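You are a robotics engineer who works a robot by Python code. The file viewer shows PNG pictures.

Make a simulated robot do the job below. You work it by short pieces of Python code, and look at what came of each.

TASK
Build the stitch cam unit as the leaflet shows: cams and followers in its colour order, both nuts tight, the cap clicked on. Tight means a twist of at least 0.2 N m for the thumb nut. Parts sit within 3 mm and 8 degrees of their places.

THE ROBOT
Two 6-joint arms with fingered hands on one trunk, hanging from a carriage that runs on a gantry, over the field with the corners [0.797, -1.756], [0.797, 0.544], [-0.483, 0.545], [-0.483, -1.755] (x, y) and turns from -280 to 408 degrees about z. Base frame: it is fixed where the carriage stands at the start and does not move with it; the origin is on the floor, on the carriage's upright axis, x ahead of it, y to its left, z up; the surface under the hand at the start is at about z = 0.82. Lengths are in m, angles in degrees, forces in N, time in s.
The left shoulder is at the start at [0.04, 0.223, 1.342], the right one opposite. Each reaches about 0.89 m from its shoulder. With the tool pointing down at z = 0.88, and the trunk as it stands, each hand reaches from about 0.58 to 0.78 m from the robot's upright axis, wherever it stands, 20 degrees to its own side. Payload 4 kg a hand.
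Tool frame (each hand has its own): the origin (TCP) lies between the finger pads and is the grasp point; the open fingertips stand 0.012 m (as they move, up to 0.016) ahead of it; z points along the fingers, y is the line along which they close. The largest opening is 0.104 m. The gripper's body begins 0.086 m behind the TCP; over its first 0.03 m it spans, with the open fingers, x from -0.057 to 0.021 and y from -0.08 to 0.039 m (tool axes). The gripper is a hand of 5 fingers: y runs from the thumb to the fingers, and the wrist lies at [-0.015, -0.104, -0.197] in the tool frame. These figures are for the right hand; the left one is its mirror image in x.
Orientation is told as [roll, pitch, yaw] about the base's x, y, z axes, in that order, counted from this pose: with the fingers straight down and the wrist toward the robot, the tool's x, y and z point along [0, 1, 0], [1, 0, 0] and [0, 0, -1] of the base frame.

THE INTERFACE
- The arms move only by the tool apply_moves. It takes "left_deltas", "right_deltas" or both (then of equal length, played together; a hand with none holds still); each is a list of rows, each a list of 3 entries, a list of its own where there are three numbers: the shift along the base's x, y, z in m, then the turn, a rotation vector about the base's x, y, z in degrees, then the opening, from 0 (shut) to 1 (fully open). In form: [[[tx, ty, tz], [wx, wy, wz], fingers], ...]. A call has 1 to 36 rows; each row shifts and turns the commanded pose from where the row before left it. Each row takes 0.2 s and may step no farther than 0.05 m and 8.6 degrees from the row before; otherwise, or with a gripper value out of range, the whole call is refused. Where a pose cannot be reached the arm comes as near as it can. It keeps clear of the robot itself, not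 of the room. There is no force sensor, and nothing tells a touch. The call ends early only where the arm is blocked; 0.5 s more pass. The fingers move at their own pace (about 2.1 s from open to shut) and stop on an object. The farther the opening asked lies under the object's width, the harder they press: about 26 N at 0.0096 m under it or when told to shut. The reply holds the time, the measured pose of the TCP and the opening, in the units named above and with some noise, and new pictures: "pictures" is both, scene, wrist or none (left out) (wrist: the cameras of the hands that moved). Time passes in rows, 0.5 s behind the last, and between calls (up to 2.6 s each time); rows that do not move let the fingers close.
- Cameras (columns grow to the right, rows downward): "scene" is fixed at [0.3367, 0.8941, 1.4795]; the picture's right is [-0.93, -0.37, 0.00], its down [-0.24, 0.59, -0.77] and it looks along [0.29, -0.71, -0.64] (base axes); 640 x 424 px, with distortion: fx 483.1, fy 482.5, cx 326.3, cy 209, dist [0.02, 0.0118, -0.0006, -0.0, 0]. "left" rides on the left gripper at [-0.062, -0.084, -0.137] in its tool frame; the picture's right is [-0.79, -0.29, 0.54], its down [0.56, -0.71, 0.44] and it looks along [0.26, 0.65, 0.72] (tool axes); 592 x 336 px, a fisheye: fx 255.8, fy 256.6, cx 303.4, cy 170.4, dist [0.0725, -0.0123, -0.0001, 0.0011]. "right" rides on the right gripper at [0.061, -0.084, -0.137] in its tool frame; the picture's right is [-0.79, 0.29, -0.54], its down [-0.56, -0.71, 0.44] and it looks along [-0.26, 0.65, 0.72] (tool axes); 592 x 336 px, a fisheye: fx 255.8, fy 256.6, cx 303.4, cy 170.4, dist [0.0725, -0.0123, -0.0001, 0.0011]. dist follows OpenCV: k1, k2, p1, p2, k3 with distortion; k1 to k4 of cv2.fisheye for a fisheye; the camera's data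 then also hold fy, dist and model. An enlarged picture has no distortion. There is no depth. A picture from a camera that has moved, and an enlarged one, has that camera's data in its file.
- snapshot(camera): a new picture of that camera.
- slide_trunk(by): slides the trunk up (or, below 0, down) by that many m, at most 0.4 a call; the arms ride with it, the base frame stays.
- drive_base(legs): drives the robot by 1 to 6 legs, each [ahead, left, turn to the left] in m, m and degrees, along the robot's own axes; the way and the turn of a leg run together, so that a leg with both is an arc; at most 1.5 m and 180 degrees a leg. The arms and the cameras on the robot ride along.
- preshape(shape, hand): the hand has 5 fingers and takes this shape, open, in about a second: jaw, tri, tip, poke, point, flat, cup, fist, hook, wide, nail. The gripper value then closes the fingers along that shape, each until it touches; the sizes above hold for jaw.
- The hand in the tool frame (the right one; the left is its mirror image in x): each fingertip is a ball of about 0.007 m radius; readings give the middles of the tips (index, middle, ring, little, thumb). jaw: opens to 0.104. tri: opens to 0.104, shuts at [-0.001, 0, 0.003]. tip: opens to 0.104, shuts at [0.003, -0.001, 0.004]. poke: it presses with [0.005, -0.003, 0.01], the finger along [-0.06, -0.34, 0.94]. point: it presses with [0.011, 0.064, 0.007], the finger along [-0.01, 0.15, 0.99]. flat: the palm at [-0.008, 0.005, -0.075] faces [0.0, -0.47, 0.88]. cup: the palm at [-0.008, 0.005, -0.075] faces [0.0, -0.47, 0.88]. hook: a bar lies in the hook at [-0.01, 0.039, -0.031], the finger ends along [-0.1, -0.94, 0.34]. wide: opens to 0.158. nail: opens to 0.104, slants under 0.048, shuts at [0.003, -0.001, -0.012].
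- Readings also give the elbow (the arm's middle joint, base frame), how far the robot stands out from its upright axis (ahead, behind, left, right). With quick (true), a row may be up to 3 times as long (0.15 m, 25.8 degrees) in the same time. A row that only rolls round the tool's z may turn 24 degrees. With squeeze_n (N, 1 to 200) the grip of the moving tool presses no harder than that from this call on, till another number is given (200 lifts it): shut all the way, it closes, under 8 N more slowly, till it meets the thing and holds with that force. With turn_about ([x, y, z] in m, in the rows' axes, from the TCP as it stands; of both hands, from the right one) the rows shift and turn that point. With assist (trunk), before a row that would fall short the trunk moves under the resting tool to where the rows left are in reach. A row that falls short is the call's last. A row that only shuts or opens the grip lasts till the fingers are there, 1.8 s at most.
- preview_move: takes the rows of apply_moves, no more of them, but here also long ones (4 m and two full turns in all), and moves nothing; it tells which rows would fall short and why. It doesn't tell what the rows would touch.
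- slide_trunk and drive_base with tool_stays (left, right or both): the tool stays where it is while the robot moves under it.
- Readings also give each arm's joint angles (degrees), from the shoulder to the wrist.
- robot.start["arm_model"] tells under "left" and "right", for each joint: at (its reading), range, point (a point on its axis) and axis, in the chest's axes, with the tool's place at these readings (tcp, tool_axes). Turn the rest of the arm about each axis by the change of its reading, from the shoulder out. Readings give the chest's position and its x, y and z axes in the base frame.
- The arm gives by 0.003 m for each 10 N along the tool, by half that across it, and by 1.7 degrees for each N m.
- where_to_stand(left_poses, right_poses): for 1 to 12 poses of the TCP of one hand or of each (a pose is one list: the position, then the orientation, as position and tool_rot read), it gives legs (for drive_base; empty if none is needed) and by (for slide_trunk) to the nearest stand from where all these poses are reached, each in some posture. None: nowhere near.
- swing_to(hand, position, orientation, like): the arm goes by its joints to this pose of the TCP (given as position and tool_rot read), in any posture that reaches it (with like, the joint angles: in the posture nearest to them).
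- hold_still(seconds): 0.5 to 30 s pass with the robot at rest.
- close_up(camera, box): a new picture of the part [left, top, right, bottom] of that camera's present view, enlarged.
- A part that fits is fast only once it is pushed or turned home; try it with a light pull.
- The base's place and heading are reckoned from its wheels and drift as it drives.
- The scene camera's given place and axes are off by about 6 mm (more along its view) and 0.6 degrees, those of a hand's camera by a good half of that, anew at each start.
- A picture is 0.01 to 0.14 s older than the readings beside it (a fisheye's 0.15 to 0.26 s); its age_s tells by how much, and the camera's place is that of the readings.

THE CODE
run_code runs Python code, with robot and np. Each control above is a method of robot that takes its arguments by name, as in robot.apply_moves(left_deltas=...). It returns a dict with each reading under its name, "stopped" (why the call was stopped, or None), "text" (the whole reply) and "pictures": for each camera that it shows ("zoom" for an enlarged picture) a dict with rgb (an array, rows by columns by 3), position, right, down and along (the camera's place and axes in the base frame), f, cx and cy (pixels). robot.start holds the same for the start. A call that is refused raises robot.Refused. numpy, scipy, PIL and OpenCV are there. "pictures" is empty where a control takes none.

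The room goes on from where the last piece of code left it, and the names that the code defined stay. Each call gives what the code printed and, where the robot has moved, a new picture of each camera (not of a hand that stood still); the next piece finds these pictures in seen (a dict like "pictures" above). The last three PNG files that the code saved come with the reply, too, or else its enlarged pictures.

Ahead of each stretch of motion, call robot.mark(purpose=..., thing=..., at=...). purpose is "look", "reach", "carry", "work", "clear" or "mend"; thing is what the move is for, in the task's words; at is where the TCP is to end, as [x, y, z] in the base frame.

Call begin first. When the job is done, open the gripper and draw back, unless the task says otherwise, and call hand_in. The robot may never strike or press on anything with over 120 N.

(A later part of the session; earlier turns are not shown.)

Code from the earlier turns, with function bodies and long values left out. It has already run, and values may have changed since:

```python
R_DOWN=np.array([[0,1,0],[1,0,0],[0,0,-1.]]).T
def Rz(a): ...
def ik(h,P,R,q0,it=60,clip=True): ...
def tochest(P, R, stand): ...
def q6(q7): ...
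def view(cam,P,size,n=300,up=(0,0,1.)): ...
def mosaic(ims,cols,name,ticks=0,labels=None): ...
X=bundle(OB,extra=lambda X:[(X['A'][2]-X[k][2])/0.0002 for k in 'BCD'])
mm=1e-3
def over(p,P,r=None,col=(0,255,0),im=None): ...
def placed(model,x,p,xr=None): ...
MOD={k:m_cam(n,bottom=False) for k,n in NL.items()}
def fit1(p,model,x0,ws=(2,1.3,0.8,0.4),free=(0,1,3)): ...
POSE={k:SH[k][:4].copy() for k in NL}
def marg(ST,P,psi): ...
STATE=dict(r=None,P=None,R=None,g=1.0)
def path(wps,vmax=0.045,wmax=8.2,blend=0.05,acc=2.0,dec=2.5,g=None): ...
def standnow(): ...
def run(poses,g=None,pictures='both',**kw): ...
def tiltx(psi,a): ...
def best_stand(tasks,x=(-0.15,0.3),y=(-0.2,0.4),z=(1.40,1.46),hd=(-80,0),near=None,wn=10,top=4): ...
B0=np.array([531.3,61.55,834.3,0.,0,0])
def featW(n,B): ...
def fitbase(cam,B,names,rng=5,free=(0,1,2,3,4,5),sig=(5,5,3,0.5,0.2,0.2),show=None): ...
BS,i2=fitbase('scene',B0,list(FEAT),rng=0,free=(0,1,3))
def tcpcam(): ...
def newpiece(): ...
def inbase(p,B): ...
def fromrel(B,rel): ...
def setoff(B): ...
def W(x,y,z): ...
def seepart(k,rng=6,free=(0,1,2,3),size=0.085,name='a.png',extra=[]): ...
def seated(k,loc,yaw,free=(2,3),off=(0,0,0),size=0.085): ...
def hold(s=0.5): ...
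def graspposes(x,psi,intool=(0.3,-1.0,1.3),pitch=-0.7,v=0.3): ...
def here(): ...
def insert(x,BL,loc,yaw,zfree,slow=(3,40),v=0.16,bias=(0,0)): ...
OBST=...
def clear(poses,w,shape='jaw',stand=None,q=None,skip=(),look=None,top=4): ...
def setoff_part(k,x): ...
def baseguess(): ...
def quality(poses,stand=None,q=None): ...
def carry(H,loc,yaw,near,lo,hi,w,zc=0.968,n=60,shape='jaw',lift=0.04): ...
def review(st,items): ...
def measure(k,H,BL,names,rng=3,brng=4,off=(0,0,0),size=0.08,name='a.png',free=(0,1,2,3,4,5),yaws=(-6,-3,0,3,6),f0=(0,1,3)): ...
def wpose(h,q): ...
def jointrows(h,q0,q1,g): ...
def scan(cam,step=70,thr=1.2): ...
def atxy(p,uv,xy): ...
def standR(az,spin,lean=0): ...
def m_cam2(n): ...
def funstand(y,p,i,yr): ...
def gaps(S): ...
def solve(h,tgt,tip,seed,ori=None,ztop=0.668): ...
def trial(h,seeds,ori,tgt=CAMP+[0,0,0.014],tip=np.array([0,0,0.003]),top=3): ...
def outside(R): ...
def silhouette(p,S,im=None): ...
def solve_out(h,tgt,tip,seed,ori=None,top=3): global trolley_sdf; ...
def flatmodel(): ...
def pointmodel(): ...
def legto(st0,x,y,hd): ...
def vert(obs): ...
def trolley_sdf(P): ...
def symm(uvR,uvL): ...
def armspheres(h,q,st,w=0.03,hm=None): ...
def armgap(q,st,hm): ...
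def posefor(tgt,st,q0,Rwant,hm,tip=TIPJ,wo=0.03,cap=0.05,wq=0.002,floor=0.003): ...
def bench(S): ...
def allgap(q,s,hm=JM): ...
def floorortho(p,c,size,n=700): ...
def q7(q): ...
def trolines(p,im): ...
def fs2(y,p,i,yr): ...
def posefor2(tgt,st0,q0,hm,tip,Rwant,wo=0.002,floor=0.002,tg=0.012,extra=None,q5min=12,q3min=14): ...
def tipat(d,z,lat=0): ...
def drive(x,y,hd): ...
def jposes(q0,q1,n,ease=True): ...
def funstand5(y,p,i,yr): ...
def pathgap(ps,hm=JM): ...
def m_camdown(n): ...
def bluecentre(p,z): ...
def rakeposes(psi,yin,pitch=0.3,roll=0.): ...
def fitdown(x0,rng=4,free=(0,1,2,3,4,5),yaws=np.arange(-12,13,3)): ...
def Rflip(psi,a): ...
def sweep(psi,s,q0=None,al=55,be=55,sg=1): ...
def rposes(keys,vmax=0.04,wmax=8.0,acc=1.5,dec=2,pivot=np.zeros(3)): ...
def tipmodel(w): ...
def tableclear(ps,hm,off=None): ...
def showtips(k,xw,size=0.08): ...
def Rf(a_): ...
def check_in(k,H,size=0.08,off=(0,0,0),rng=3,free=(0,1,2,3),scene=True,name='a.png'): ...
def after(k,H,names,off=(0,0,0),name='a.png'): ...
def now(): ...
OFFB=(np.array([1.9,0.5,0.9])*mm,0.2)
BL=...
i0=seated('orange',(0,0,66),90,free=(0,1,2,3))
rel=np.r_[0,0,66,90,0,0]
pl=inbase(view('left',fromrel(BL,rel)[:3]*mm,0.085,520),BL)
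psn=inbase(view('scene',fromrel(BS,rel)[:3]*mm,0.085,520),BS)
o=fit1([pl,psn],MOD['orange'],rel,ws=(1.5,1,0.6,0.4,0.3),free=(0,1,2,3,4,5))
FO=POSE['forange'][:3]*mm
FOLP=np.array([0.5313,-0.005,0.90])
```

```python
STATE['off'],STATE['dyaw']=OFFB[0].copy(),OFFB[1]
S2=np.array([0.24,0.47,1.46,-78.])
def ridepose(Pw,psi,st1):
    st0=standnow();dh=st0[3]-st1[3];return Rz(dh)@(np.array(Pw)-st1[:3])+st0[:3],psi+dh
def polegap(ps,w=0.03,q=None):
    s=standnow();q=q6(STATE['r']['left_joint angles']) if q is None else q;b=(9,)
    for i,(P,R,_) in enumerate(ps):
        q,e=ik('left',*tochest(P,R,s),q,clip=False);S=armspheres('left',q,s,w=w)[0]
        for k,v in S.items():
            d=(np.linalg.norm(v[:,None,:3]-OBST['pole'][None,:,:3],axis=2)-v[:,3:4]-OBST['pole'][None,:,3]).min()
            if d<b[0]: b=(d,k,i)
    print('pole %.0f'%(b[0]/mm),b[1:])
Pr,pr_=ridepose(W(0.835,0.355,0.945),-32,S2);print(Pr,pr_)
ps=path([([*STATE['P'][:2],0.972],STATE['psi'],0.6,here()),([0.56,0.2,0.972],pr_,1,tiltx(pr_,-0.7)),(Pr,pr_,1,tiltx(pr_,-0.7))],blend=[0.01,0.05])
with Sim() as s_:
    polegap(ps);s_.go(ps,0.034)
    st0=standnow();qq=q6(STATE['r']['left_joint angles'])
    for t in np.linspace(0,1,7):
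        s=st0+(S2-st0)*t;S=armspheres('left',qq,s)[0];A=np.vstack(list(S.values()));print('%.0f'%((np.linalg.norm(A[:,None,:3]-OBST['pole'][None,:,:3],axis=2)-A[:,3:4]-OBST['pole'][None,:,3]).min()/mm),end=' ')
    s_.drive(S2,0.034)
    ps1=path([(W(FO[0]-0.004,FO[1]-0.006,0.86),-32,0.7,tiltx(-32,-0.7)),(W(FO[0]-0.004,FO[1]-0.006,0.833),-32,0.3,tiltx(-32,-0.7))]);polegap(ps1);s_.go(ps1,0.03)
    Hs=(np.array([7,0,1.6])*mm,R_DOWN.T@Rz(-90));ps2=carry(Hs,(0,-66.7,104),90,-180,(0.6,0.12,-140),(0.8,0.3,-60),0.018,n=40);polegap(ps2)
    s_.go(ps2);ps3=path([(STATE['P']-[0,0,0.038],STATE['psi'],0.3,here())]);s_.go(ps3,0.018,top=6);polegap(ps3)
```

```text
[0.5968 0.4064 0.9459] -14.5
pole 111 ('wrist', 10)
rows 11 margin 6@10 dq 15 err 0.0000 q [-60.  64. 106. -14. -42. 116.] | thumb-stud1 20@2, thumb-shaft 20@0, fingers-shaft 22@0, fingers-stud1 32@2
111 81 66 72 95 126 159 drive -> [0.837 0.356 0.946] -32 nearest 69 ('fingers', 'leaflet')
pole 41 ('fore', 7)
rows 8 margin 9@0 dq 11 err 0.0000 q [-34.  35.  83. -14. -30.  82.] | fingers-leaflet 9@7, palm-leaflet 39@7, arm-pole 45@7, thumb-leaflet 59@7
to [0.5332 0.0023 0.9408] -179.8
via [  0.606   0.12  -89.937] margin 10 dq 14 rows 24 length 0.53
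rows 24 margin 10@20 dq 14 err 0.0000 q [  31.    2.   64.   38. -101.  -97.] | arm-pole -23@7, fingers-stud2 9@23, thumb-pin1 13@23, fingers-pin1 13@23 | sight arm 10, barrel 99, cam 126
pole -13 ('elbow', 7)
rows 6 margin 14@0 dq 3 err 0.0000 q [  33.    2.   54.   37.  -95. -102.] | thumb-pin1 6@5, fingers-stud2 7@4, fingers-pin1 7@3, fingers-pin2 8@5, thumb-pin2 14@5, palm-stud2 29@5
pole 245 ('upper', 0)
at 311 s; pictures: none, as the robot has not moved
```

```python
PU=POSE['purple'][:3]*mm;FPp=POSE['fpurple'][:3]*mm;SH_=np.array([0.5313,0.0616,0.912])
tA=[(FO+[0,0,0.002],-32),(np.r_[FO[:2],0.93],-32)]
tB=[(FOLP+[0,0,0.04],-180),(FOLP,-180),(np.r_[FOLP[:2],0.968],-180)]
tC=[(PU+[0,0,0.002],-45),(np.r_[PU[:2],0.90],-45),(SH_,-5),(SH_+[0,0,0.05],-5),(FPp+[0,0,0.002],-20),(FOLP+[0,0,0.01],0),(FOLP+[0,0,0.04],0)]
print('A');best_stand(tA,x=(-0.1,0.3),y=(0,0.44),hd=(-90,-30),near=standnow(),top=3)
print('A+B');best_stand(tA+tB,x=(-0.1,0.4),y=(0,0.40),z=(1.36,1.46),hd=(-90,-40),near=standnow(),top=5,wn=3)
print('B+C');best_stand(tB+tC,x=(-0.15,0.3),y=(0,0.44),z=(1.40,1.46),hd=(-90,-40),near=standnow(),top=5,wn=3)
print('C');best_stand(tC,x=(-0.15,0.3),y=(0,0.44),hd=(-90,-30),near=np.array([0.03,0.14,1.46,-70]),top=3)
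```

```text
A
[  0.04   0.38   1.4  -60.  ] [20. 29.]
[  0.06   0.34   1.42 -60.  ] [15. 21.]
[  0.06   0.34   1.4  -60.  ] [20. 20.]
A+B
[  0.24   0.4    1.46 -60.  ] [23. 30.  8.  9.  6.]
[  0.18   0.4    1.46 -65.  ] [17. 23. 11.  8.  6.]
[  0.22   0.4    1.46 -60.  ] [22. 29.  9.  6.  7.]
[  0.2    0.4    1.46 -65.  ] [18. 24. 10. 12.  5.]
[  0.14   0.4    1.46 -70.  ] [10.  5. 10. 10.  5.]
B+C
[ -0.03   0.16   1.46 -55.  ] [ 1.  3. -4.  8. -0. 30. 30.  8. 25. 25.]
[ -0.03   0.18   1.46 -55.  ] [ 2. -5. -3. 11. -3. 29. 29. 11. 23. 23.]
[ -0.05   0.16   1.44 -55.  ] [-1.  3. -6.  4. -4. 30. 30.  9. 27. 27.]
[ -0.01   0.14   1.46 -45.  ] [-0. -2. -6. 11.  8. 22. 21. 16. 15. 14.]
[  0.01   0.14   1.46 -40.  ] [ 0. -6. -6. 17. -6. 15. 13. 20.  8.  7.]
C
[ -0.07   0.1    1.4  -40.  ] [19. 16. 28. 28. 23. 19. 18.]
[ -0.11   0.2    1.44 -45.  ] [18. 15. 26. 26. 23. 20. 19.]
[ -0.11   0.18   1.4  -40.  ] [24. 17. 22. 22. 29. 16. 15.]
at 311 s; pictures: none, as the robot has not moved
```

```python
SA=np.array([0.10,0.29,1.46,-60.]);SB=np.array([0.03,0.14,1.46,-70.])
Pr,pr_=ridepose(W(0.832,0.352,0.93),-32,SA);print(Pr,pr_)
psA=path([([*STATE['P'][:2],0.972],STATE['psi'],0.6,here()),([0.60,0.22,0.975],-22,1,tiltx(-22,-0.7)),(Pr,pr_,1,tiltx(pr_,-0.7))],blend=[0.01,0.06])
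def drivepole(S2):
    st0=standnow();qq=q6(STATE['r']['left_joint angles']);o=[]
    for t in np.linspace(0,1,7):
        s=st0+(S2-st0)*t;S=armspheres('left',qq,s)[0];A=np.vstack(list(S.values()));o.append((np.linalg.norm(A[:,None,:3]-OBST['pole'][None,:,:3],axis=2)-A[:,3:4]-OBST['pole'][None,:,3]).min()/mm)
    print('drive pole %.0f'%min(o))
with Sim() as s_:
    polegap(psA);s_.go(psA,0.034);drivepole(SA);s_.drive(SA,0.034)
    ps1=path([(W(FO[0]-0.004,FO[1]-0.006,0.86),-32,0.7,tiltx(-32,-0.7)),(W(FO[0]-0.004,FO[1]-0.006,0.833),-32,0.3,tiltx(-32,-0.7))]);polegap(ps1);s_.go(ps1,0.03)
    ps1=path([(W(0.835,0.352,0.88),-32,0.5,tiltx(-32,-0.7)),(W(0.76,0.31,0.968),-60,1,tiltx(-60,-0.7))]);polegap(ps1);s_.go(ps1,0.018)
    drivepole(SB);s_.drive(SB,0.018)
    Hs=(np.array([7,0,1.6])*mm,R_DOWN.T@Rz(-90));ps2=carry(Hs,(0,-66.7,104),90,-180,(0.55,-0.03,-160),(0.68,0.06,-90),0.018,n=30,lift=0.001);polegap(ps2)
    s_.go(ps2);ps3=path([(STATE['P']-[0,0,0.038],STATE['psi'],0.3,here())]);s_.go(ps3,0.018,top=6);polegap(ps3)
```

```text
[0.7275 0.3922 0.9309] -32.5
pole 77 ('fore', 11)
rows 12 margin 21@0 dq 10 err 0.0000 q [-34.  59.  83.  26. -20.  52.] | thumb-stud1 17@2, thumb-shaft 20@0, fingers-shaft 22@0, fingers-stud1 41@1
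drive pole 77
drive -> [0.834 0.352 0.931] -32 nearest 64 ('fingers', 'leaflet')
pole 65 ('fore', 2)
rows 7 margin 34@0 dq 11 err 0.0000 q [-12.  43.  59.  45. -20.  10.] | fingers-leaflet 9@6, palm-leaflet 39@6, thumb-leaflet 59@6, arm-pole 76@2
pole 65 ('fore', 2)
rows 8 margin 12@7 dq 34 err 0.0144 q [-54.  74.  89.  -5.   1.  79.] | fingers-leaflet 16@0, palm-leaflet 42@0, thumb-leaflet 55@0, arm-pole 74@2
drive pole 135
drive -> [0.685 0.045 0.969] -70 nearest 39 ('fingers', 'sp1')
to [0.5332 0.0023 0.9408] -179.8
via [  0.601   0.023 -90.   ] margin -99 dq 99 rows 17 length 0.17
rows 17 margin 10@1 dq 24 err 0.0178 q [  -4.   46.   70. -101.   95.   52.] | fingers-stud2 9@16, thumb-pin1 13@16, fingers-pin1 13@16, fingers-pin2 18@16 | sight arm 44, barrel 99, cam 126
pole 279 ('elbow', 7)
rows 6 margin 20@0 dq 2 err 0.0000 q [  -1.   42.   62. -106.   94.   46.] | thumb-pin1 6@5, fingers-stud2 7@4, fingers-pin1 7@3, fingers-pin2 8@5, thumb-pin2 14@5, palm-stud2 29@5
pole 327 ('upper', 0)
at 311 s; pictures: none, as the robot has not moved
```

```python
with Sim() as s_:
    s_.go(psA);s_.drive(SA)
    ps1=path([(W(FO[0]-0.004,FO[1]-0.006,0.86),-32,0.7,tiltx(-32,-0.7)),(W(FO[0]-0.004,FO[1]-0.006,0.833),-32,0.3,tiltx(-32,-0.7))]);s_.go(ps1)
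    keep=dict(STATE);kq=STATE['r']['left_joint angles']
    for tg,pp in (((0.83,0.30,0.958),-45),((0.82,0.24,0.958),-70)):
        with Sim() as s2:
            ps1=path([(W(0.837,0.352,0.875),-32,0.5,tiltx(-32,-0.7)),(W(*tg),pp,1,tiltx(pp,-0.7))]);polegap(ps1);print(quality(ps1));s2.go(ps1,0.018)
            s2.drive(SB,0.018)
            ps2=carry(Hs,(0,-66.7,104),90,-180,(0.57,-0.06,-160),(0.70,0.04,-90),0.018,n=24,lift=0.001)
```

```text
pole 66 ('fore', 2)
(np.float64(9.958120778312992), np.float64(6.479152123962759))
rows 7 margin 35@6 dq 6 err 0.0000 q [-31.  63.  88.  44. -23.  29.] | fingers-leaflet 16@0, palm-leaflet 42@0, thumb-leaflet 55@0, arm-pole 76@2
drive -> [0.753 0.023 0.959] -55 nearest 37 ('thumb', 'sp2')
to [0.5332 0.0023 0.9408] -179.8
via [  0.641  -0.059 -96.609] margin 12 dq 13 rows 19 length 0.27
rows 19 margin 18@18 dq 13 err 0.0000 q [  -7.   45.   95.   80.  -97. -105.] | fingers-stud2 9@18, thumb-pin1 13@18, fingers-pin1 13@18, fingers-pin2 18@18 | sight arm 31, barrel 99, cam 126
pole 66 ('fore', 1)
(np.float64(9.973016015589927), np.float64(10.80260131567052))
rows 9 margin 45@3 dq 11 err 0.0000 q [-14.  58.  83.  77. -37. -26.] | fingers-leaflet 16@0, palm-leaflet 42@0, thumb-leaflet 55@0, arm-pole 76@1
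drive -> [ 0.732 -0.034  0.959] -80 nearest 44 ('thumb', 'sp2')
to [0.5332 0.0023 0.9408] -179.8
via [   0.634   -0.015 -101.869] margin 18 dq 10 rows 16 length 0.22
rows 16 margin 18@15 dq 10 err 0.0000 q [  -7.   45.   95.   80.  -97. -105.] | fingers-stud2 9@15, thumb-pin1 13@15, fingers-pin1 13@15, fingers-pin2 18@15 | sight arm 31, barrel 99, cam 126
at 311 s; pictures: none, as the robot has not moved
```

```python
robot.mark(purpose='reach',thing='orange follower',at=[0.841,0.354,0.833])
r=run(psA,0.030/0.104,pictures='none')
r=drive(*SA[[0,1,3]])
ps1=path([(W(FO[0]-0.004,FO[1]-0.006,0.862),-32+STATE['dyaw'],0.6,tiltx(-32,-0.7))]);clear(ps1,0.03)
r=run(ps1,pictures='none');r=hold()
x=seepart('forange',rng=8);setoff_part('forange',x)
pv_=view('left',np.array([0.885,0.33,0.83]),0.16,700)
L_=np.array([[0.886,y_,0.8202] for y_ in np.linspace(0.25,0.42,30)])
mosaic([view('scene',np.array([0.865,0.37,0.85]),0.18,700),over(pv_,L_+STATE['off']+tcpcam()[0]-STATE['P'])],2,'c.png')
```

```text
t 313.5 stopped None pos [0.7266, 0.3912, 0.9301] rot [-0.2, -0.9, -32.6] w 0.0315 q [-33.9, 58.7, 0.0, 82.5, 26.7, -20.2, 51.2] base [-0.006, 0.3365, -60.5] chest z 1.46
  tips [[-0.0071, 0.0223, 0.004], [0.0106, 0.0224, 0.0039], [0.0283, 0.0224, 0.0008], [0.0483, 0.023, -0.012], [0.0003, -0.0231, 0.0031]]
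  err mm [-0.9 -1.  -0.8] deg [-0.28 -0.06 -0.1 ]

ride vs reading mm [0.6 0.6 1.5]
t 315.1 stopped None pos [0.8311, 0.3512, 0.9296] rot [-0.1, -0.7, -31.8] w 0.0315 q [-33.9, 58.6, 0.0, 82.6, 26.3, -20.3, 51.4] base [0.0977, 0.288, -60.1] chest z 1.4602
  tips [[-0.0071, 0.0223, 0.004], [0.0106, 0.0224, 0.0039], [0.0283, 0.0224, 0.0008], [0.0483, 0.023, -0.012], [0.0003, -0.0231, 0.0031]]
rows 5 margin 33@0 dq 11 err 0.0000 q [-17.  46.  67.  40. -21.  21.] | fingers-leaflet 23@4, palm-leaflet 54@4, thumb-leaflet 68@4, arm-pole 76@3
t 316.5 stopped None pos [0.8414, 0.3541, 0.8641] rot [-0.2, -0.7, -31.6] w 0.0315 q [-17.4, 46.4, 0.0, 67.0, 39.8, -21.0, 21.1] base [0.0981, 0.2878, -60.1] chest z 1.4602
  tips [[-0.0071, 0.0223, 0.004], [0.0106, 0.0224, 0.0039], [0.0283, 0.0224, 0.0008], [0.0483, 0.023, -0.012], [0.0003, -0.0231, 0.0031]]
  err mm [-1.7 -0.5  1.2] deg [-0.17  0.1   0.2 ]
t 317.0 stopped None pos [0.841, 0.3538, 0.864] rot [-0.2, -0.7, -31.6] w 0.0315 q [-17.5, 46.3, 0.0, 67.1, 39.5, -21.0, 21.4] base [0.0981, 0.2878, -60.1] chest z 1.4602
  tips [[-0.0071, 0.0223, 0.004], [0.0106, 0.0224, 0.0039], [0.0283, 0.0224, 0.0008], [0.0483, 0.023, -0.012], [0.0003, -0.0231, 0.0031]]
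  err mm [-2.1 -0.8  1.1]
forange [ 845.    360.66  829.43 -121.53    0.      0.  ] vs plan [ 0.46 -0.17 -1.87  0.49] [(0.63, 0.064)] sd [0.16 0.04 0.24 0.07] in tool [ 7.42  0.4  32.69]
offset [ 2.4  0.3 -1. ] 0.16
at 317 s; pictures: scene, right, left, a.png, c.png
```

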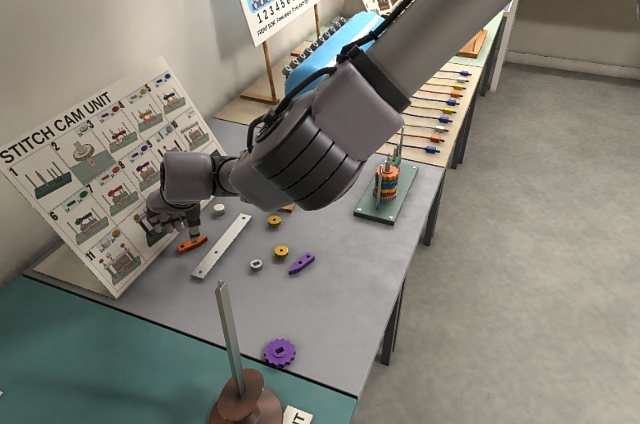

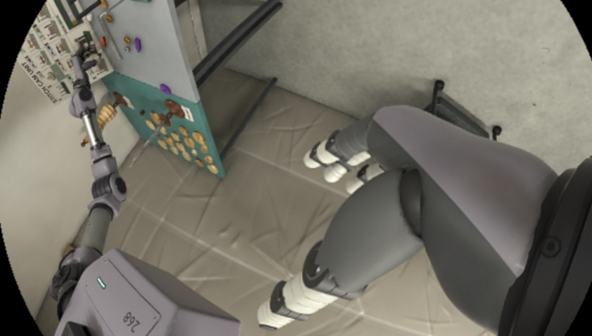

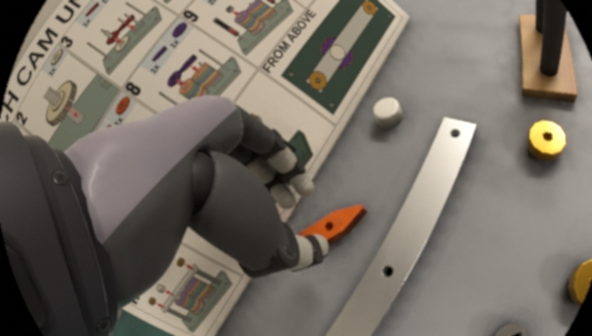

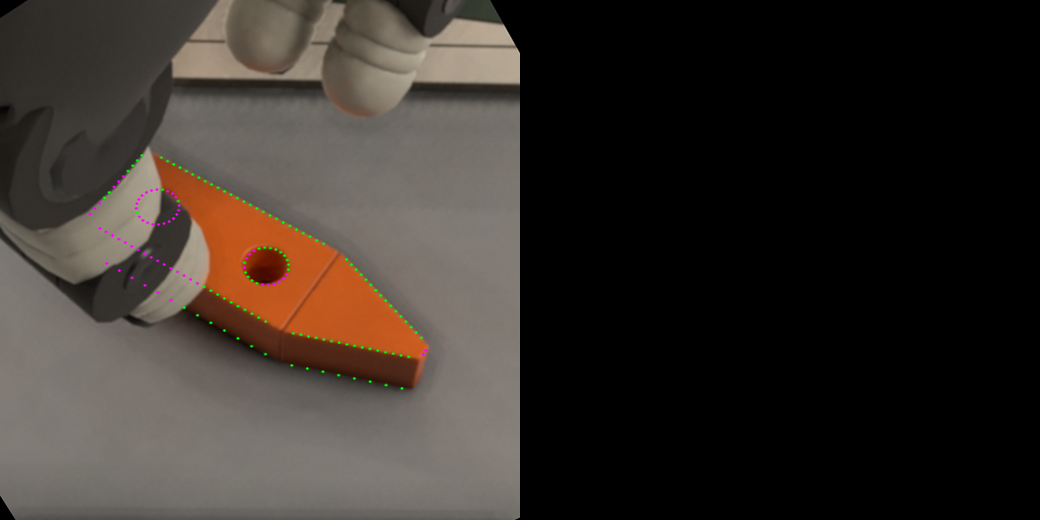

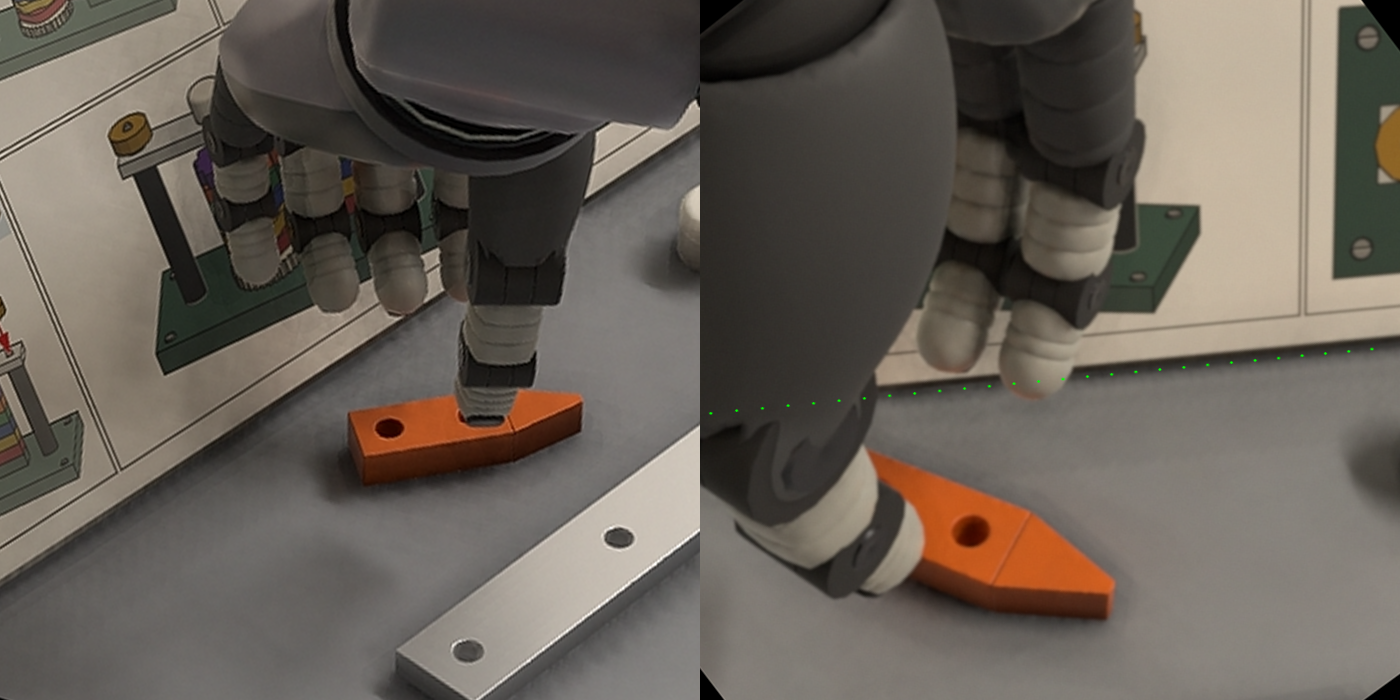

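```python
ps,H=graspposes(x,x[3]+90,intool=(6,0.3,1.7),v=0.25);clear(ps,0.03)
n=len(ps);r=run(ps+[ps[-1]]*4,[STATE['g']]*(n+1)+[0.012/0.104]*3,pictures='none',squeeze_n=10)
r=hold();x,H=check_in('forange',H,off=(0.008,0,0),free=(0,1,2,3))
```

```text
grasp delta [  1.1   0.9 -31. ] -0.1
rows 4 margin 50@0 dq 5 err 0.0000 q [-11.  43.  58.  46. -20.   8.] | fingers-leaflet 8@3, palm-leaflet 39@3, thumb-leaflet 58@3, arm-pole 78@0
t 319.4 stopped None pos [0.8437, 0.3558, 0.8321] rot [0.3, -0.7, -31.6] w 0.0162 q [-10.7, 42.4, 0.0, 58.1, 45.3, -19.6, 8.8] base [0.0981, 0.2878, -60.1] chest z 1.4602
  tips [[-0.0074, 0.0143, 0.0041], [0.0098, 0.0133, 0.003], [0.0264, 0.0105, 0.001], [0.0444, 0.0096, -0.0119], [-0.0009, -0.0147, 0.0022]]
  err mm [-0.4  0.3  0.2] deg [ 0.12 -0.01  0.27]
t 319.9 stopped None pos [0.8437, 0.3558, 0.8321] rot [0.1, -0.9, -31.6] w 0.0163 q [-10.7, 42.3, 0.0, 58.1, 45.3, -19.6, 8.8] base [0.0981, 0.2878, -60.1] chest z 1.4602
  tips [[-0.0074, 0.0143, 0.0041], [0.0098, 0.0133, 0.003], [0.0264, 0.0105, 0.001], [0.0444, 0.0096, -0.0119], [-0.0009, -0.0147, 0.0022]]
  err mm [-0.4  0.3  0.2]
forange held [ 845.21  360.6   829.96 -116.08    0.19   -0.19] [(0.49, 0.042)] sd [0.17 0.04 0.23 0.1 ] in tool [ 5.18 -0.56  1.17]
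   yaw in hand -84.5 tilt [0.  0.7]
at 320 s; pictures: scene, left, a.png
```

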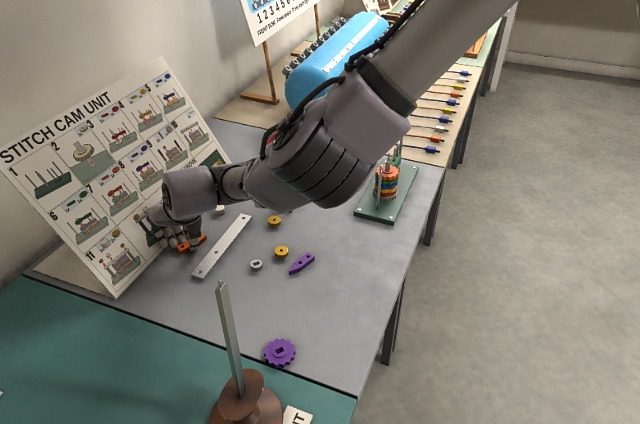

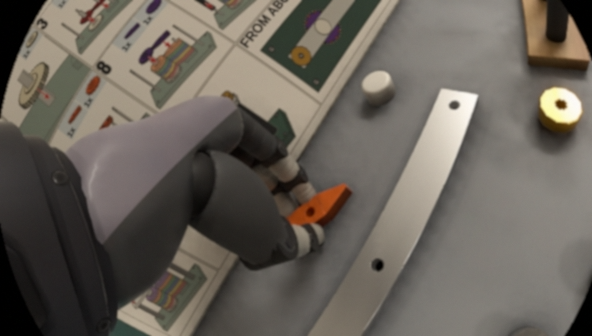

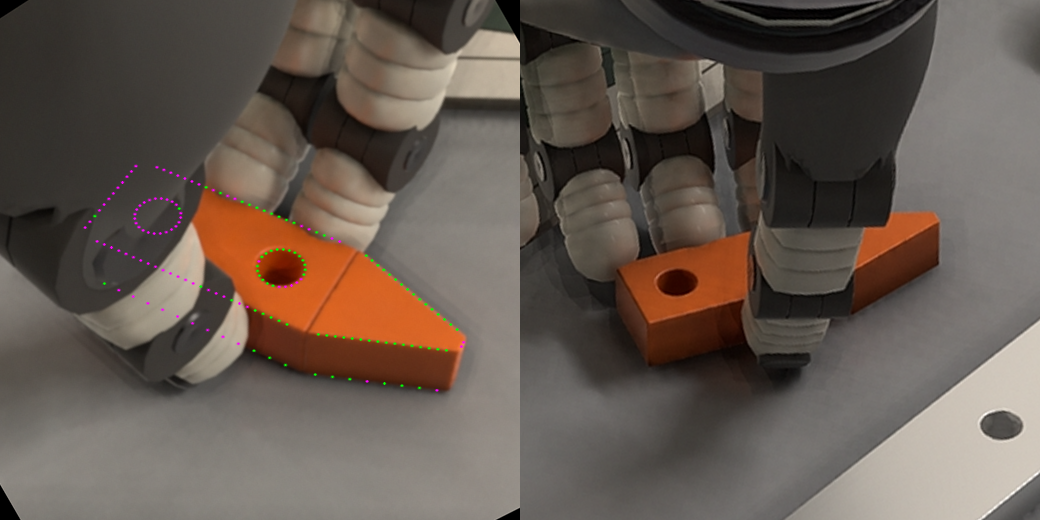

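```python
STATE['off'][2]=0.0008
robot.mark(purpose='carry',thing='orange follower',at=[0.531,0.0,0.901])
ps1=path([(STATE['P']+[-0.003,-0.001,0.04],STATE['psi'],0.45,here()),(W(0.82,0.24,0.96),-70,1,tiltx(-70,-0.7))],blend=0.025);polegap(ps1);print(quality(ps1));clear(ps1,0.018)
r=run(ps1,pictures='none')
x,H=check_in('forange',H,off=(0.008,0,0),free=(0,1,2,3,4,5),rng=2)
if H[0][2]<0.003:
    r=drive(*SB[[0,1,3]])
    x,H=check_in('forange',H,off=(0.008,0,0),free=(0,1,2,3,4,5),rng=2)
    BL,i1=fitbase('left',baseguess(),['A','B','C','D','stud1','shaft','stud2'],rng=7);setoff(BL)
    mosaic(i1,7,'c.png')
```

```text
pole 67 ('fore', 2)
(np.float64(9.777228501943156), np.float64(10.603460230182929))
rows 9 margin 45@3 dq 11 err 0.0000 q [-13.  59.  83.  77. -38. -27.] | fingers-leaflet 14@0, palm-leaflet 40@0, thumb-leaflet 54@0, arm-pole 78@2
t 322.3 stopped None pos [0.8221, 0.2394, 0.958] rot [-0.3, -0.8, -69.9] w 0.013 q [-12.3, 58.0, 0.0, 81.6, 77.4, -38.2, -27.7] base [0.0981, 0.2878, -60.1] chest z 1.4602
  tips [[-0.0074, 0.0143, 0.0041], [0.0094, 0.0134, 0.0038], [0.0276, 0.0118, -0.0002], [0.0444, 0.0096, -0.0119], [0.0002, -0.0161, 0.0036]]
  err mm [-0.3 -0.9 -2.8] deg [-0.2   0.25  0.1 ]
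forange held [ 828.3   242.6   956.99 -153.96    0.19   -2.61] [(0.51, 0.059)] sd [0.15 0.15 0.27 0.43 0.45 0.5 ] in tool [ 6.05 -0.82  1.66]
   yaw in hand -84.1 tilt [ 2.7 -0. ]

ride vs reading mm [-0.3 -0.   1.1]
t 323.9 stopped None pos [0.734, -0.0303, 0.9588] rot [-0.4, -0.8, -79.8] w 0.0129 q [-12.5, 58.0, 0.0, 81.8, 77.3, -38.1, -27.5] base [0.0286, 0.1438, -70.0] chest z 1.4593
  tips [[-0.0074, 0.0143, 0.0041], [0.0094, 0.0134, 0.0038], [0.0276, 0.0118, -0.0002], [0.0448, 0.0097, -0.0122], [0.0009, -0.0169, 0.0027]]
forange held [ 738.89  -27.92  955.96 -164.28   -0.06   -2.22] [(0.57, 0.058)] sd [0.12 0.14 0.23 0.34 0.34 0.46] in tool [ 5.56 -1.99  1.24]
   yaw in hand -84.3 tilt [2.5 0.3]
left base [531.97  61.87 833.34  -0.11   0.02   0.  ] sd [0.15 0.19 0.56 0.09 0.17 0.16] {'C': 1.0, 'D': 1.0}
offset cmd-world [0.4 0.4 1.6] 0.02
at 324 s; pictures: scene, right, left, a.png, c.png
```

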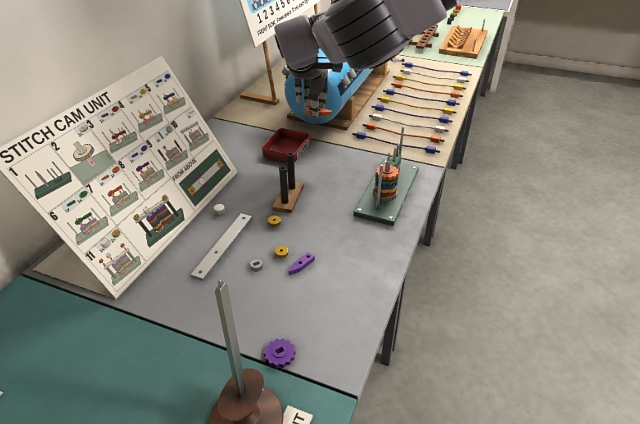

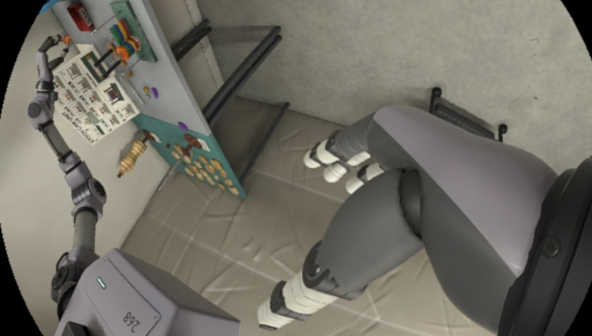

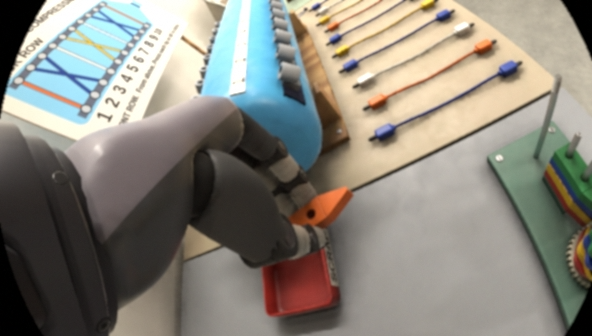

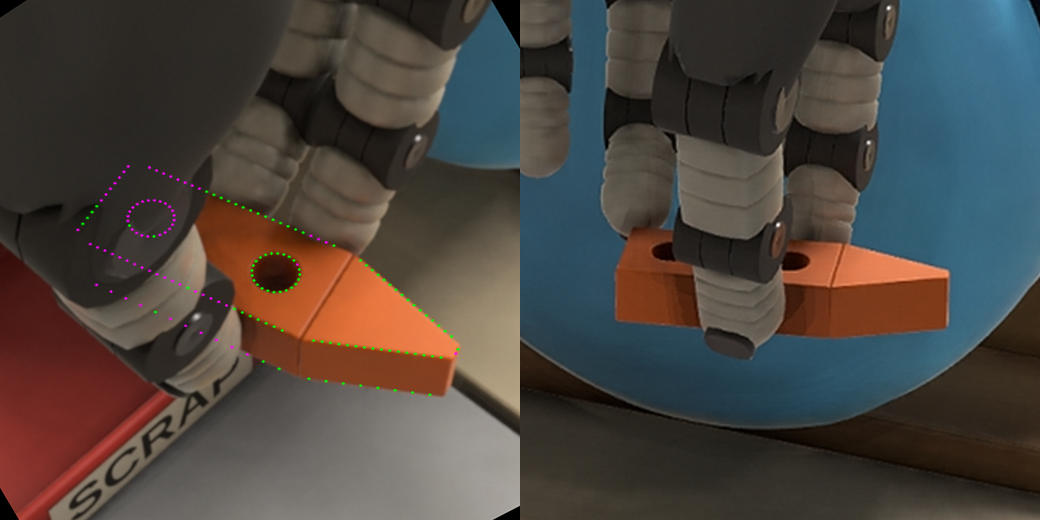

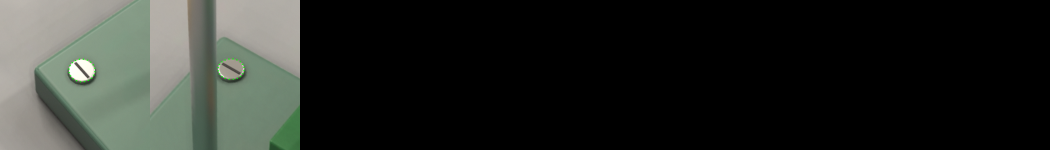

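```python
STATE['off'][2]=0.001
ps=carry(H,(0,-66.7,105),90,-185,(0.60,-0.04,-130),(0.68,0.02,-95),0.018,n=20,lift=0.001)
m_=quality(ps);print(m_)
if m_[0]>5:
    r=run(ps);r=hold()
    x,H,BL,rel=measure('forange',H,baseguess(),['A','B','C','stud1','shaft'],off=(0.005,0,0))
```

```text
to [0.5303 0.0009 0.9418] -185.7
via [  0.65  -0.02 -95.  ] margin 9 dq 10 rows 17 length 0.22
rows 17 margin 9@16 dq 10 err 0.0000 q [  -2.   40.   93.   74. -106. -108.] | thumb-pin1 14@16, fingers-stud2 14@16, fingers-pin1 15@16, fingers-pin2 20@16 | sight arm 25, barrel 103, cam 137
(np.float64(8.796400644897531), np.float64(9.895495327059344))
t 328.5 stopped None pos [0.5306, -0.0012, 0.9417] rot [-2.7, -0.4, 173.9] w 0.0128 q [-1.2, 39.5, 0.0, 91.8, 73.6, -106.9, -108.6] base [0.0269, 0.1425, -70.1] chest z 1.4609
  tips [[-0.0074, 0.0143, 0.0041], [0.0094, 0.0134, 0.0038], [0.0275, 0.013, 0.0003], [0.0448, 0.0097, -0.0122], [-0.0005, -0.0159, 0.0025]]
  err mm [ 0.3 -2.1 -0.1] deg [ 0.25  0.1  -0.39]
t 329.0 stopped None pos [0.5306, -0.0011, 0.9417] rot [-2.7, -0.4, 173.9] w 0.013 q [-1.2, 39.5, 0.0, 91.8, 73.6, -106.9, -108.6] base [0.0269, 0.1425, -70.1] chest z 1.4609
  tips [[-0.0074, 0.0143, 0.0041], [0.0094, 0.0134, 0.0038], [0.0275, 0.013, 0.0003], [0.0448, 0.0097, -0.0122], [-0.0005, -0.0159, 0.0025]]
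  err mm [ 0.3 -2.  -0.1]
left base [532.2   60.47 833.59   0.04  -0.01  -0.03] sd [0.03 0.02 0.07 0.02 0.02 0.03] {'A': 1.0, 'B': 1.0, 'C': 0.95, 'stud1': 0.94, 'shaft': 0.88}
hand [ -0.86 -68.15 105.24  89.49   0.22  -0.01] [(0.52, 0.061)] scene [ -0.93 -66.51 105.24  87.33   0.22  -0.01] [(0.45, 0.123)] tri [ -0.87 -68.1  104.63] gap 0.77
forange JOINT rel [ -0.78 -67.92 105.19  87.38   3.66  -0.16] [(0.47, 0.095), (0.8, 0.076)] sd [0.02 0.03 0.02 0.06 0.05 0.24] in tool [ 5.68 -1.35  1.29]
at 329 s; pictures: scene, left, a.png
```

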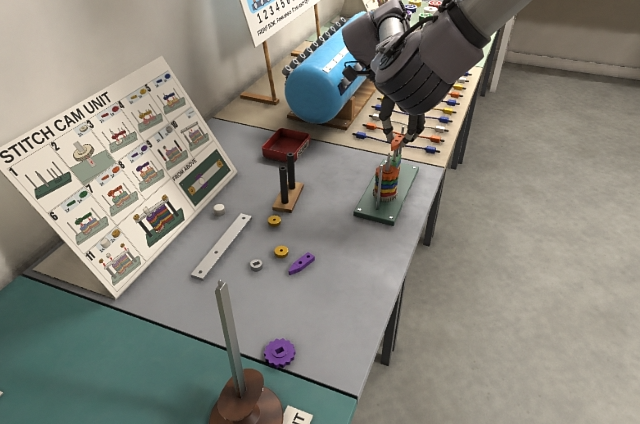

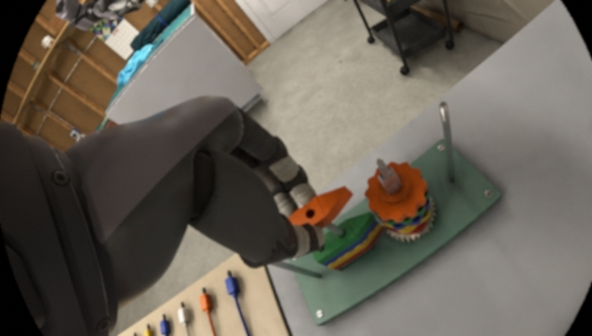

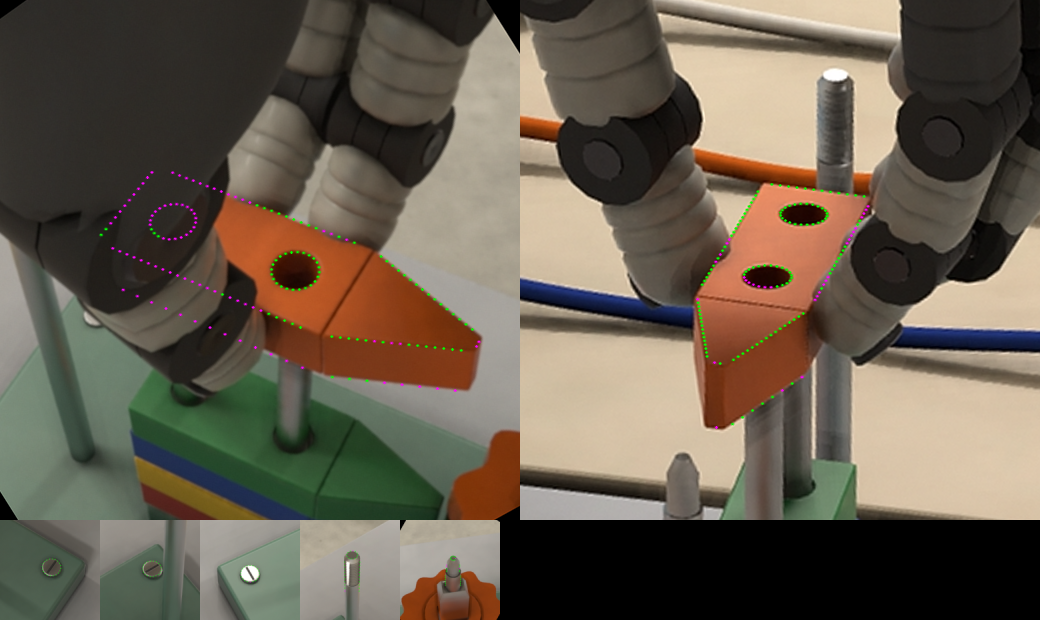

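```python
x,H,BL,rel=measure('forange',H,BL,['A','B','C','stud1','shaft'],off=(0.005,0,0),rng=0,brng=0,yaws=(0,),name='b.png')
setoff(BL)
ps=insert(x,BL,(0,-66.8,66.6),90,4,slow=(3,28));clear(ps,0.018,skip=('pin1','pin2'))
if abs(rel[4]-3.66)<1 and abs(rel[3]-87.4)<0.7:
    r=run(ps,pictures='none');r=hold()
    x,H,BL,rel=after('forange',H,['A','B','C','stud1','shaft'],off=(0.005,0,0))
```

```text
left base [532.22  60.47 833.6    0.03   0.    -0.02] sd [0.03 0.02 0.07 0.02 0.02 0.03] {'A': 1.0, 'B': 0.95, 'C': 0.95, 'stud1': 0.94, 'shaft': 0.88}
hand [ -0.99 -68.03 105.18  87.21   3.64  -0.16] [(0.49, 0.072)] scene [ -0.73 -67.77 105.18  87.21   3.64  -0.16] [(0.79, 0.087)] tri [ -0.8  -67.9  105.23] gap 0.29
forange JOINT rel [ -0.8  -67.88 105.22  87.38   3.69  -0.21] [(0.46, 0.103), (0.8, 0.08)] sd [0.02 0.04 0.02 0.06 0.05 0.24] in tool [ 5.66 -1.34  1.26]
offset cmd-world [0.5 1.5 0.7] 0.24
insert delta [  0.6   1.1 -39. ] 2.62 [-3.7   0.15  0.  ]
rows 7 margin 14@0 dq 2 err 0.0000 q [  -3.   38.   87.   72.  -99. -114.] | fingers-stud2 10@3, palm-stud2 32@6, thumb-stud2 39@0, fingers-shaft 43@6
t 330.8 stopped None pos [0.5303, 0.0009, 0.9012] rot [1.1, -0.4, 176.8] w 0.013 q [-2.2, 37.6, 0.0, 85.8, 72.0, -100.0, -114.5] base [0.0269, 0.1425, -70.1] chest z 1.4609
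  tips [[-0.0074, 0.0143, 0.0041], [0.0094, 0.0134, 0.0038], [0.0275, 0.013, 0.0003], [0.0448, 0.0097, -0.0122], [-0.0005, -0.0159, 0.0025]]
  err mm [-0.5 -1.1 -1.6] deg [ 0.15  0.28 -0.1 ]
t 331.3 stopped None pos [0.5303, 0.0009, 0.9013] rot [1.1, -0.4, 176.8] w 0.0131 q [-2.3, 37.6, 0.0, 85.9, 71.9, -99.9, -114.5] base [0.0269, 0.1425, -70.1] chest z 1.4609
  tips [[-0.0074, 0.0143, 0.0041], [0.0094, 0.0134, 0.0038], [0.0275, 0.013, 0.0003], [0.0448, 0.0097, -0.0122], [-0.0005, -0.0159, 0.0025]]
  err mm [-0.5 -1.1 -1.5]
left base [531.98  60.33 832.84  -0.06  -0.1   -0.04] sd [0.03 0.03 0.06 0.02 0.02 0.04] {'A': 0.95, 'B': 0.65, 'C': 1.0, 'stud1': 0.94, 'shaft': 0.82}
hand [  0.72 -66.6   65.83  89.78   0.05   0.24] [(0.42, 0.073)] scene [  0.84 -66.42  65.83  89.87   0.05   0.24] [(0.57, 0.094)] tri [  0.8  -66.53  65.84] gap 0.17
forange JOINT rel [  0.79 -66.5   65.83  89.91   0.11  -0.14] [(0.44, 0.078), (0.55, 0.104)] sd [0.02 0.05 0.04 0.06 0.08 0.2 ] in tool [ 5.8  -1.53  1.26]
at 331 s; pictures: scene, left, b.png, a.png
```

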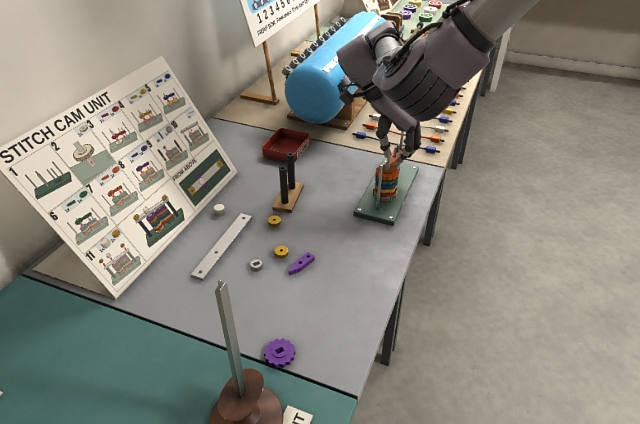

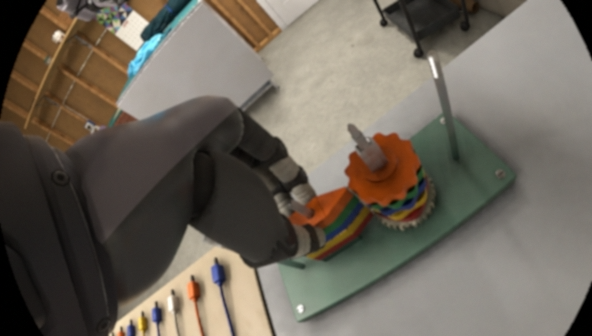

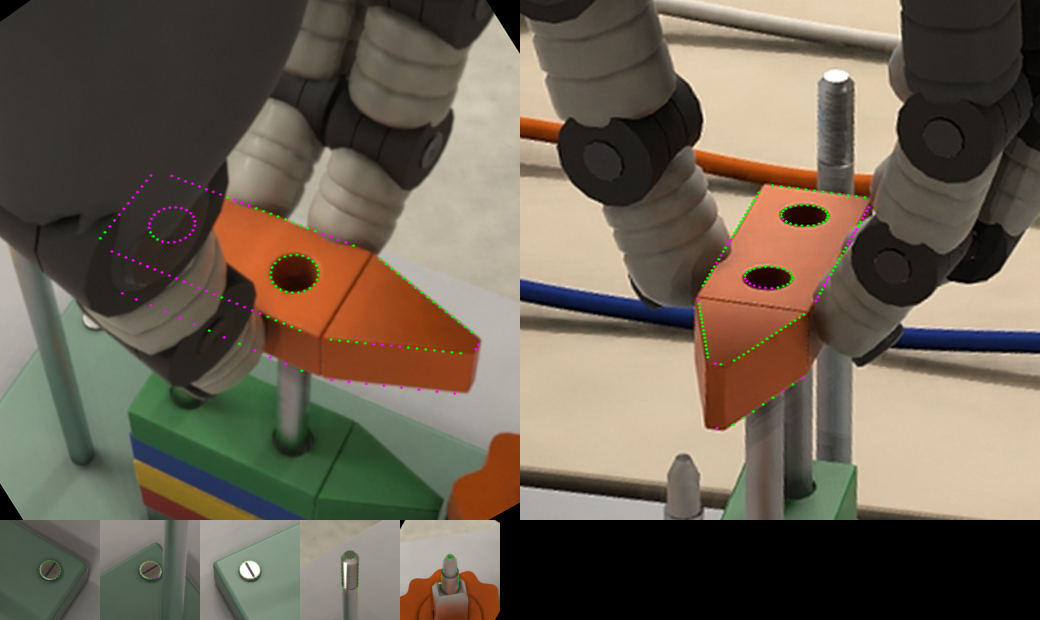

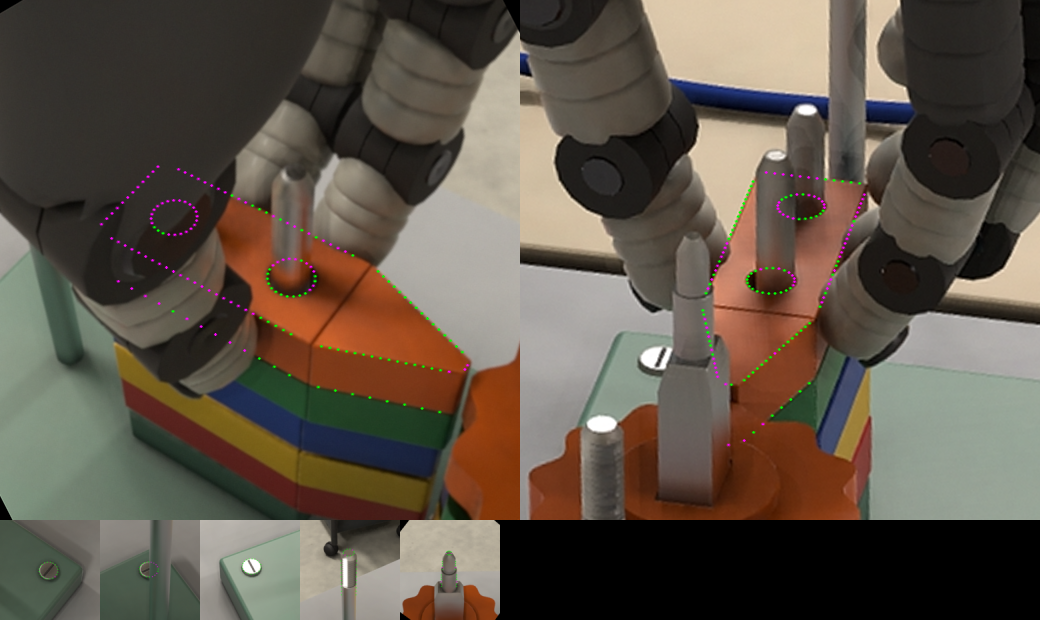

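```python
setoff(BL)
ST1=featW('stud1',B0);ST2=featW('stud2',B0);CO=POSE['collar'][:3]*mm
tC=[(PU+[0,0,0.002],-30),(np.r_[PU[:2],0.88],-30),(SH_,8.6),(SH_+[0,0,0.05],8.6),(FPp+[0,0,0.002],-20),(FOLP+[0,0,0.01],0),(FOLP+[0,0,0.04],0)]
def anypsi(S,Ps,psis): return np.max([np.min([marg(S,P,p) for P in Ps],0) for p in psis],0)
S=np.stack(np.meshgrid(np.arange(-0.15,0.16,0.02),np.arange(0.0,0.36,0.02),[1.42,1.44,1.46],np.arange(-70,-29,5),indexing='ij'),-1).reshape(-1,4)
M=[marg(S,P,p) for P,p in tC]
for k in ('sp1','sp2'): M.append(anypsi(S,[np.r_[X[k][:2],0.905],np.r_[X[k][:2],0.99]],(0,-20,-40,-60)))
for P in (ST1,ST2): M.append(anypsi(S,[np.r_[P[:2],0.91],np.r_[P[:2],1.03]],(0,-20,-40)))
M.append(marg(S,CO,-38))
M=np.array(M);m=M.min(0)
for i in np.argsort(-(np.minimum(m,16)-5*np.hypot(*(S[:,:2]-standnow()[:2]).T)-100*(1.46-S[:,2])))[:6]: print(np.round(S[i],3),np.round(M[:,i]))
print(X['sp1'],X['sp2'])
```

```text
offset cmd-world [-0.   1.1  1.5] -0.0
[  0.01   0.08   1.46 -40.  ] [12. 10. 19. 18. 13. 13. 12. 30. 30. 20. 15. 14.]
[  0.01   0.06   1.46 -35.  ] [13. 11. 17. 15. 17. 11.  9. 30. 30. 21. 12.  8.]
[  0.01   0.08   1.46 -35.  ] [13.  6. 14. 13. 19.  9.  7. 30. 30. 21.  9. 13.]
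[  0.01   0.06   1.44 -35.  ] [15.  9. 16. 15. 19. 10.  8. 30. 30. 19. 11. 20.]
[  0.05   0.     1.46 -30.  ] [ 9. 10. 16. 14. 15.  8.  7. 30. 30. 15.  9. 10.]
[  0.01   0.     1.42 -30.  ] [17. 18. 19. 18. 20. 11. 10. 30. 30. 15. 14.  9.]
[0.7273 0.1659 0.9196] [0.7354 0.1127 0.9196]
at 331 s; pictures: none, as the robot has not moved
```

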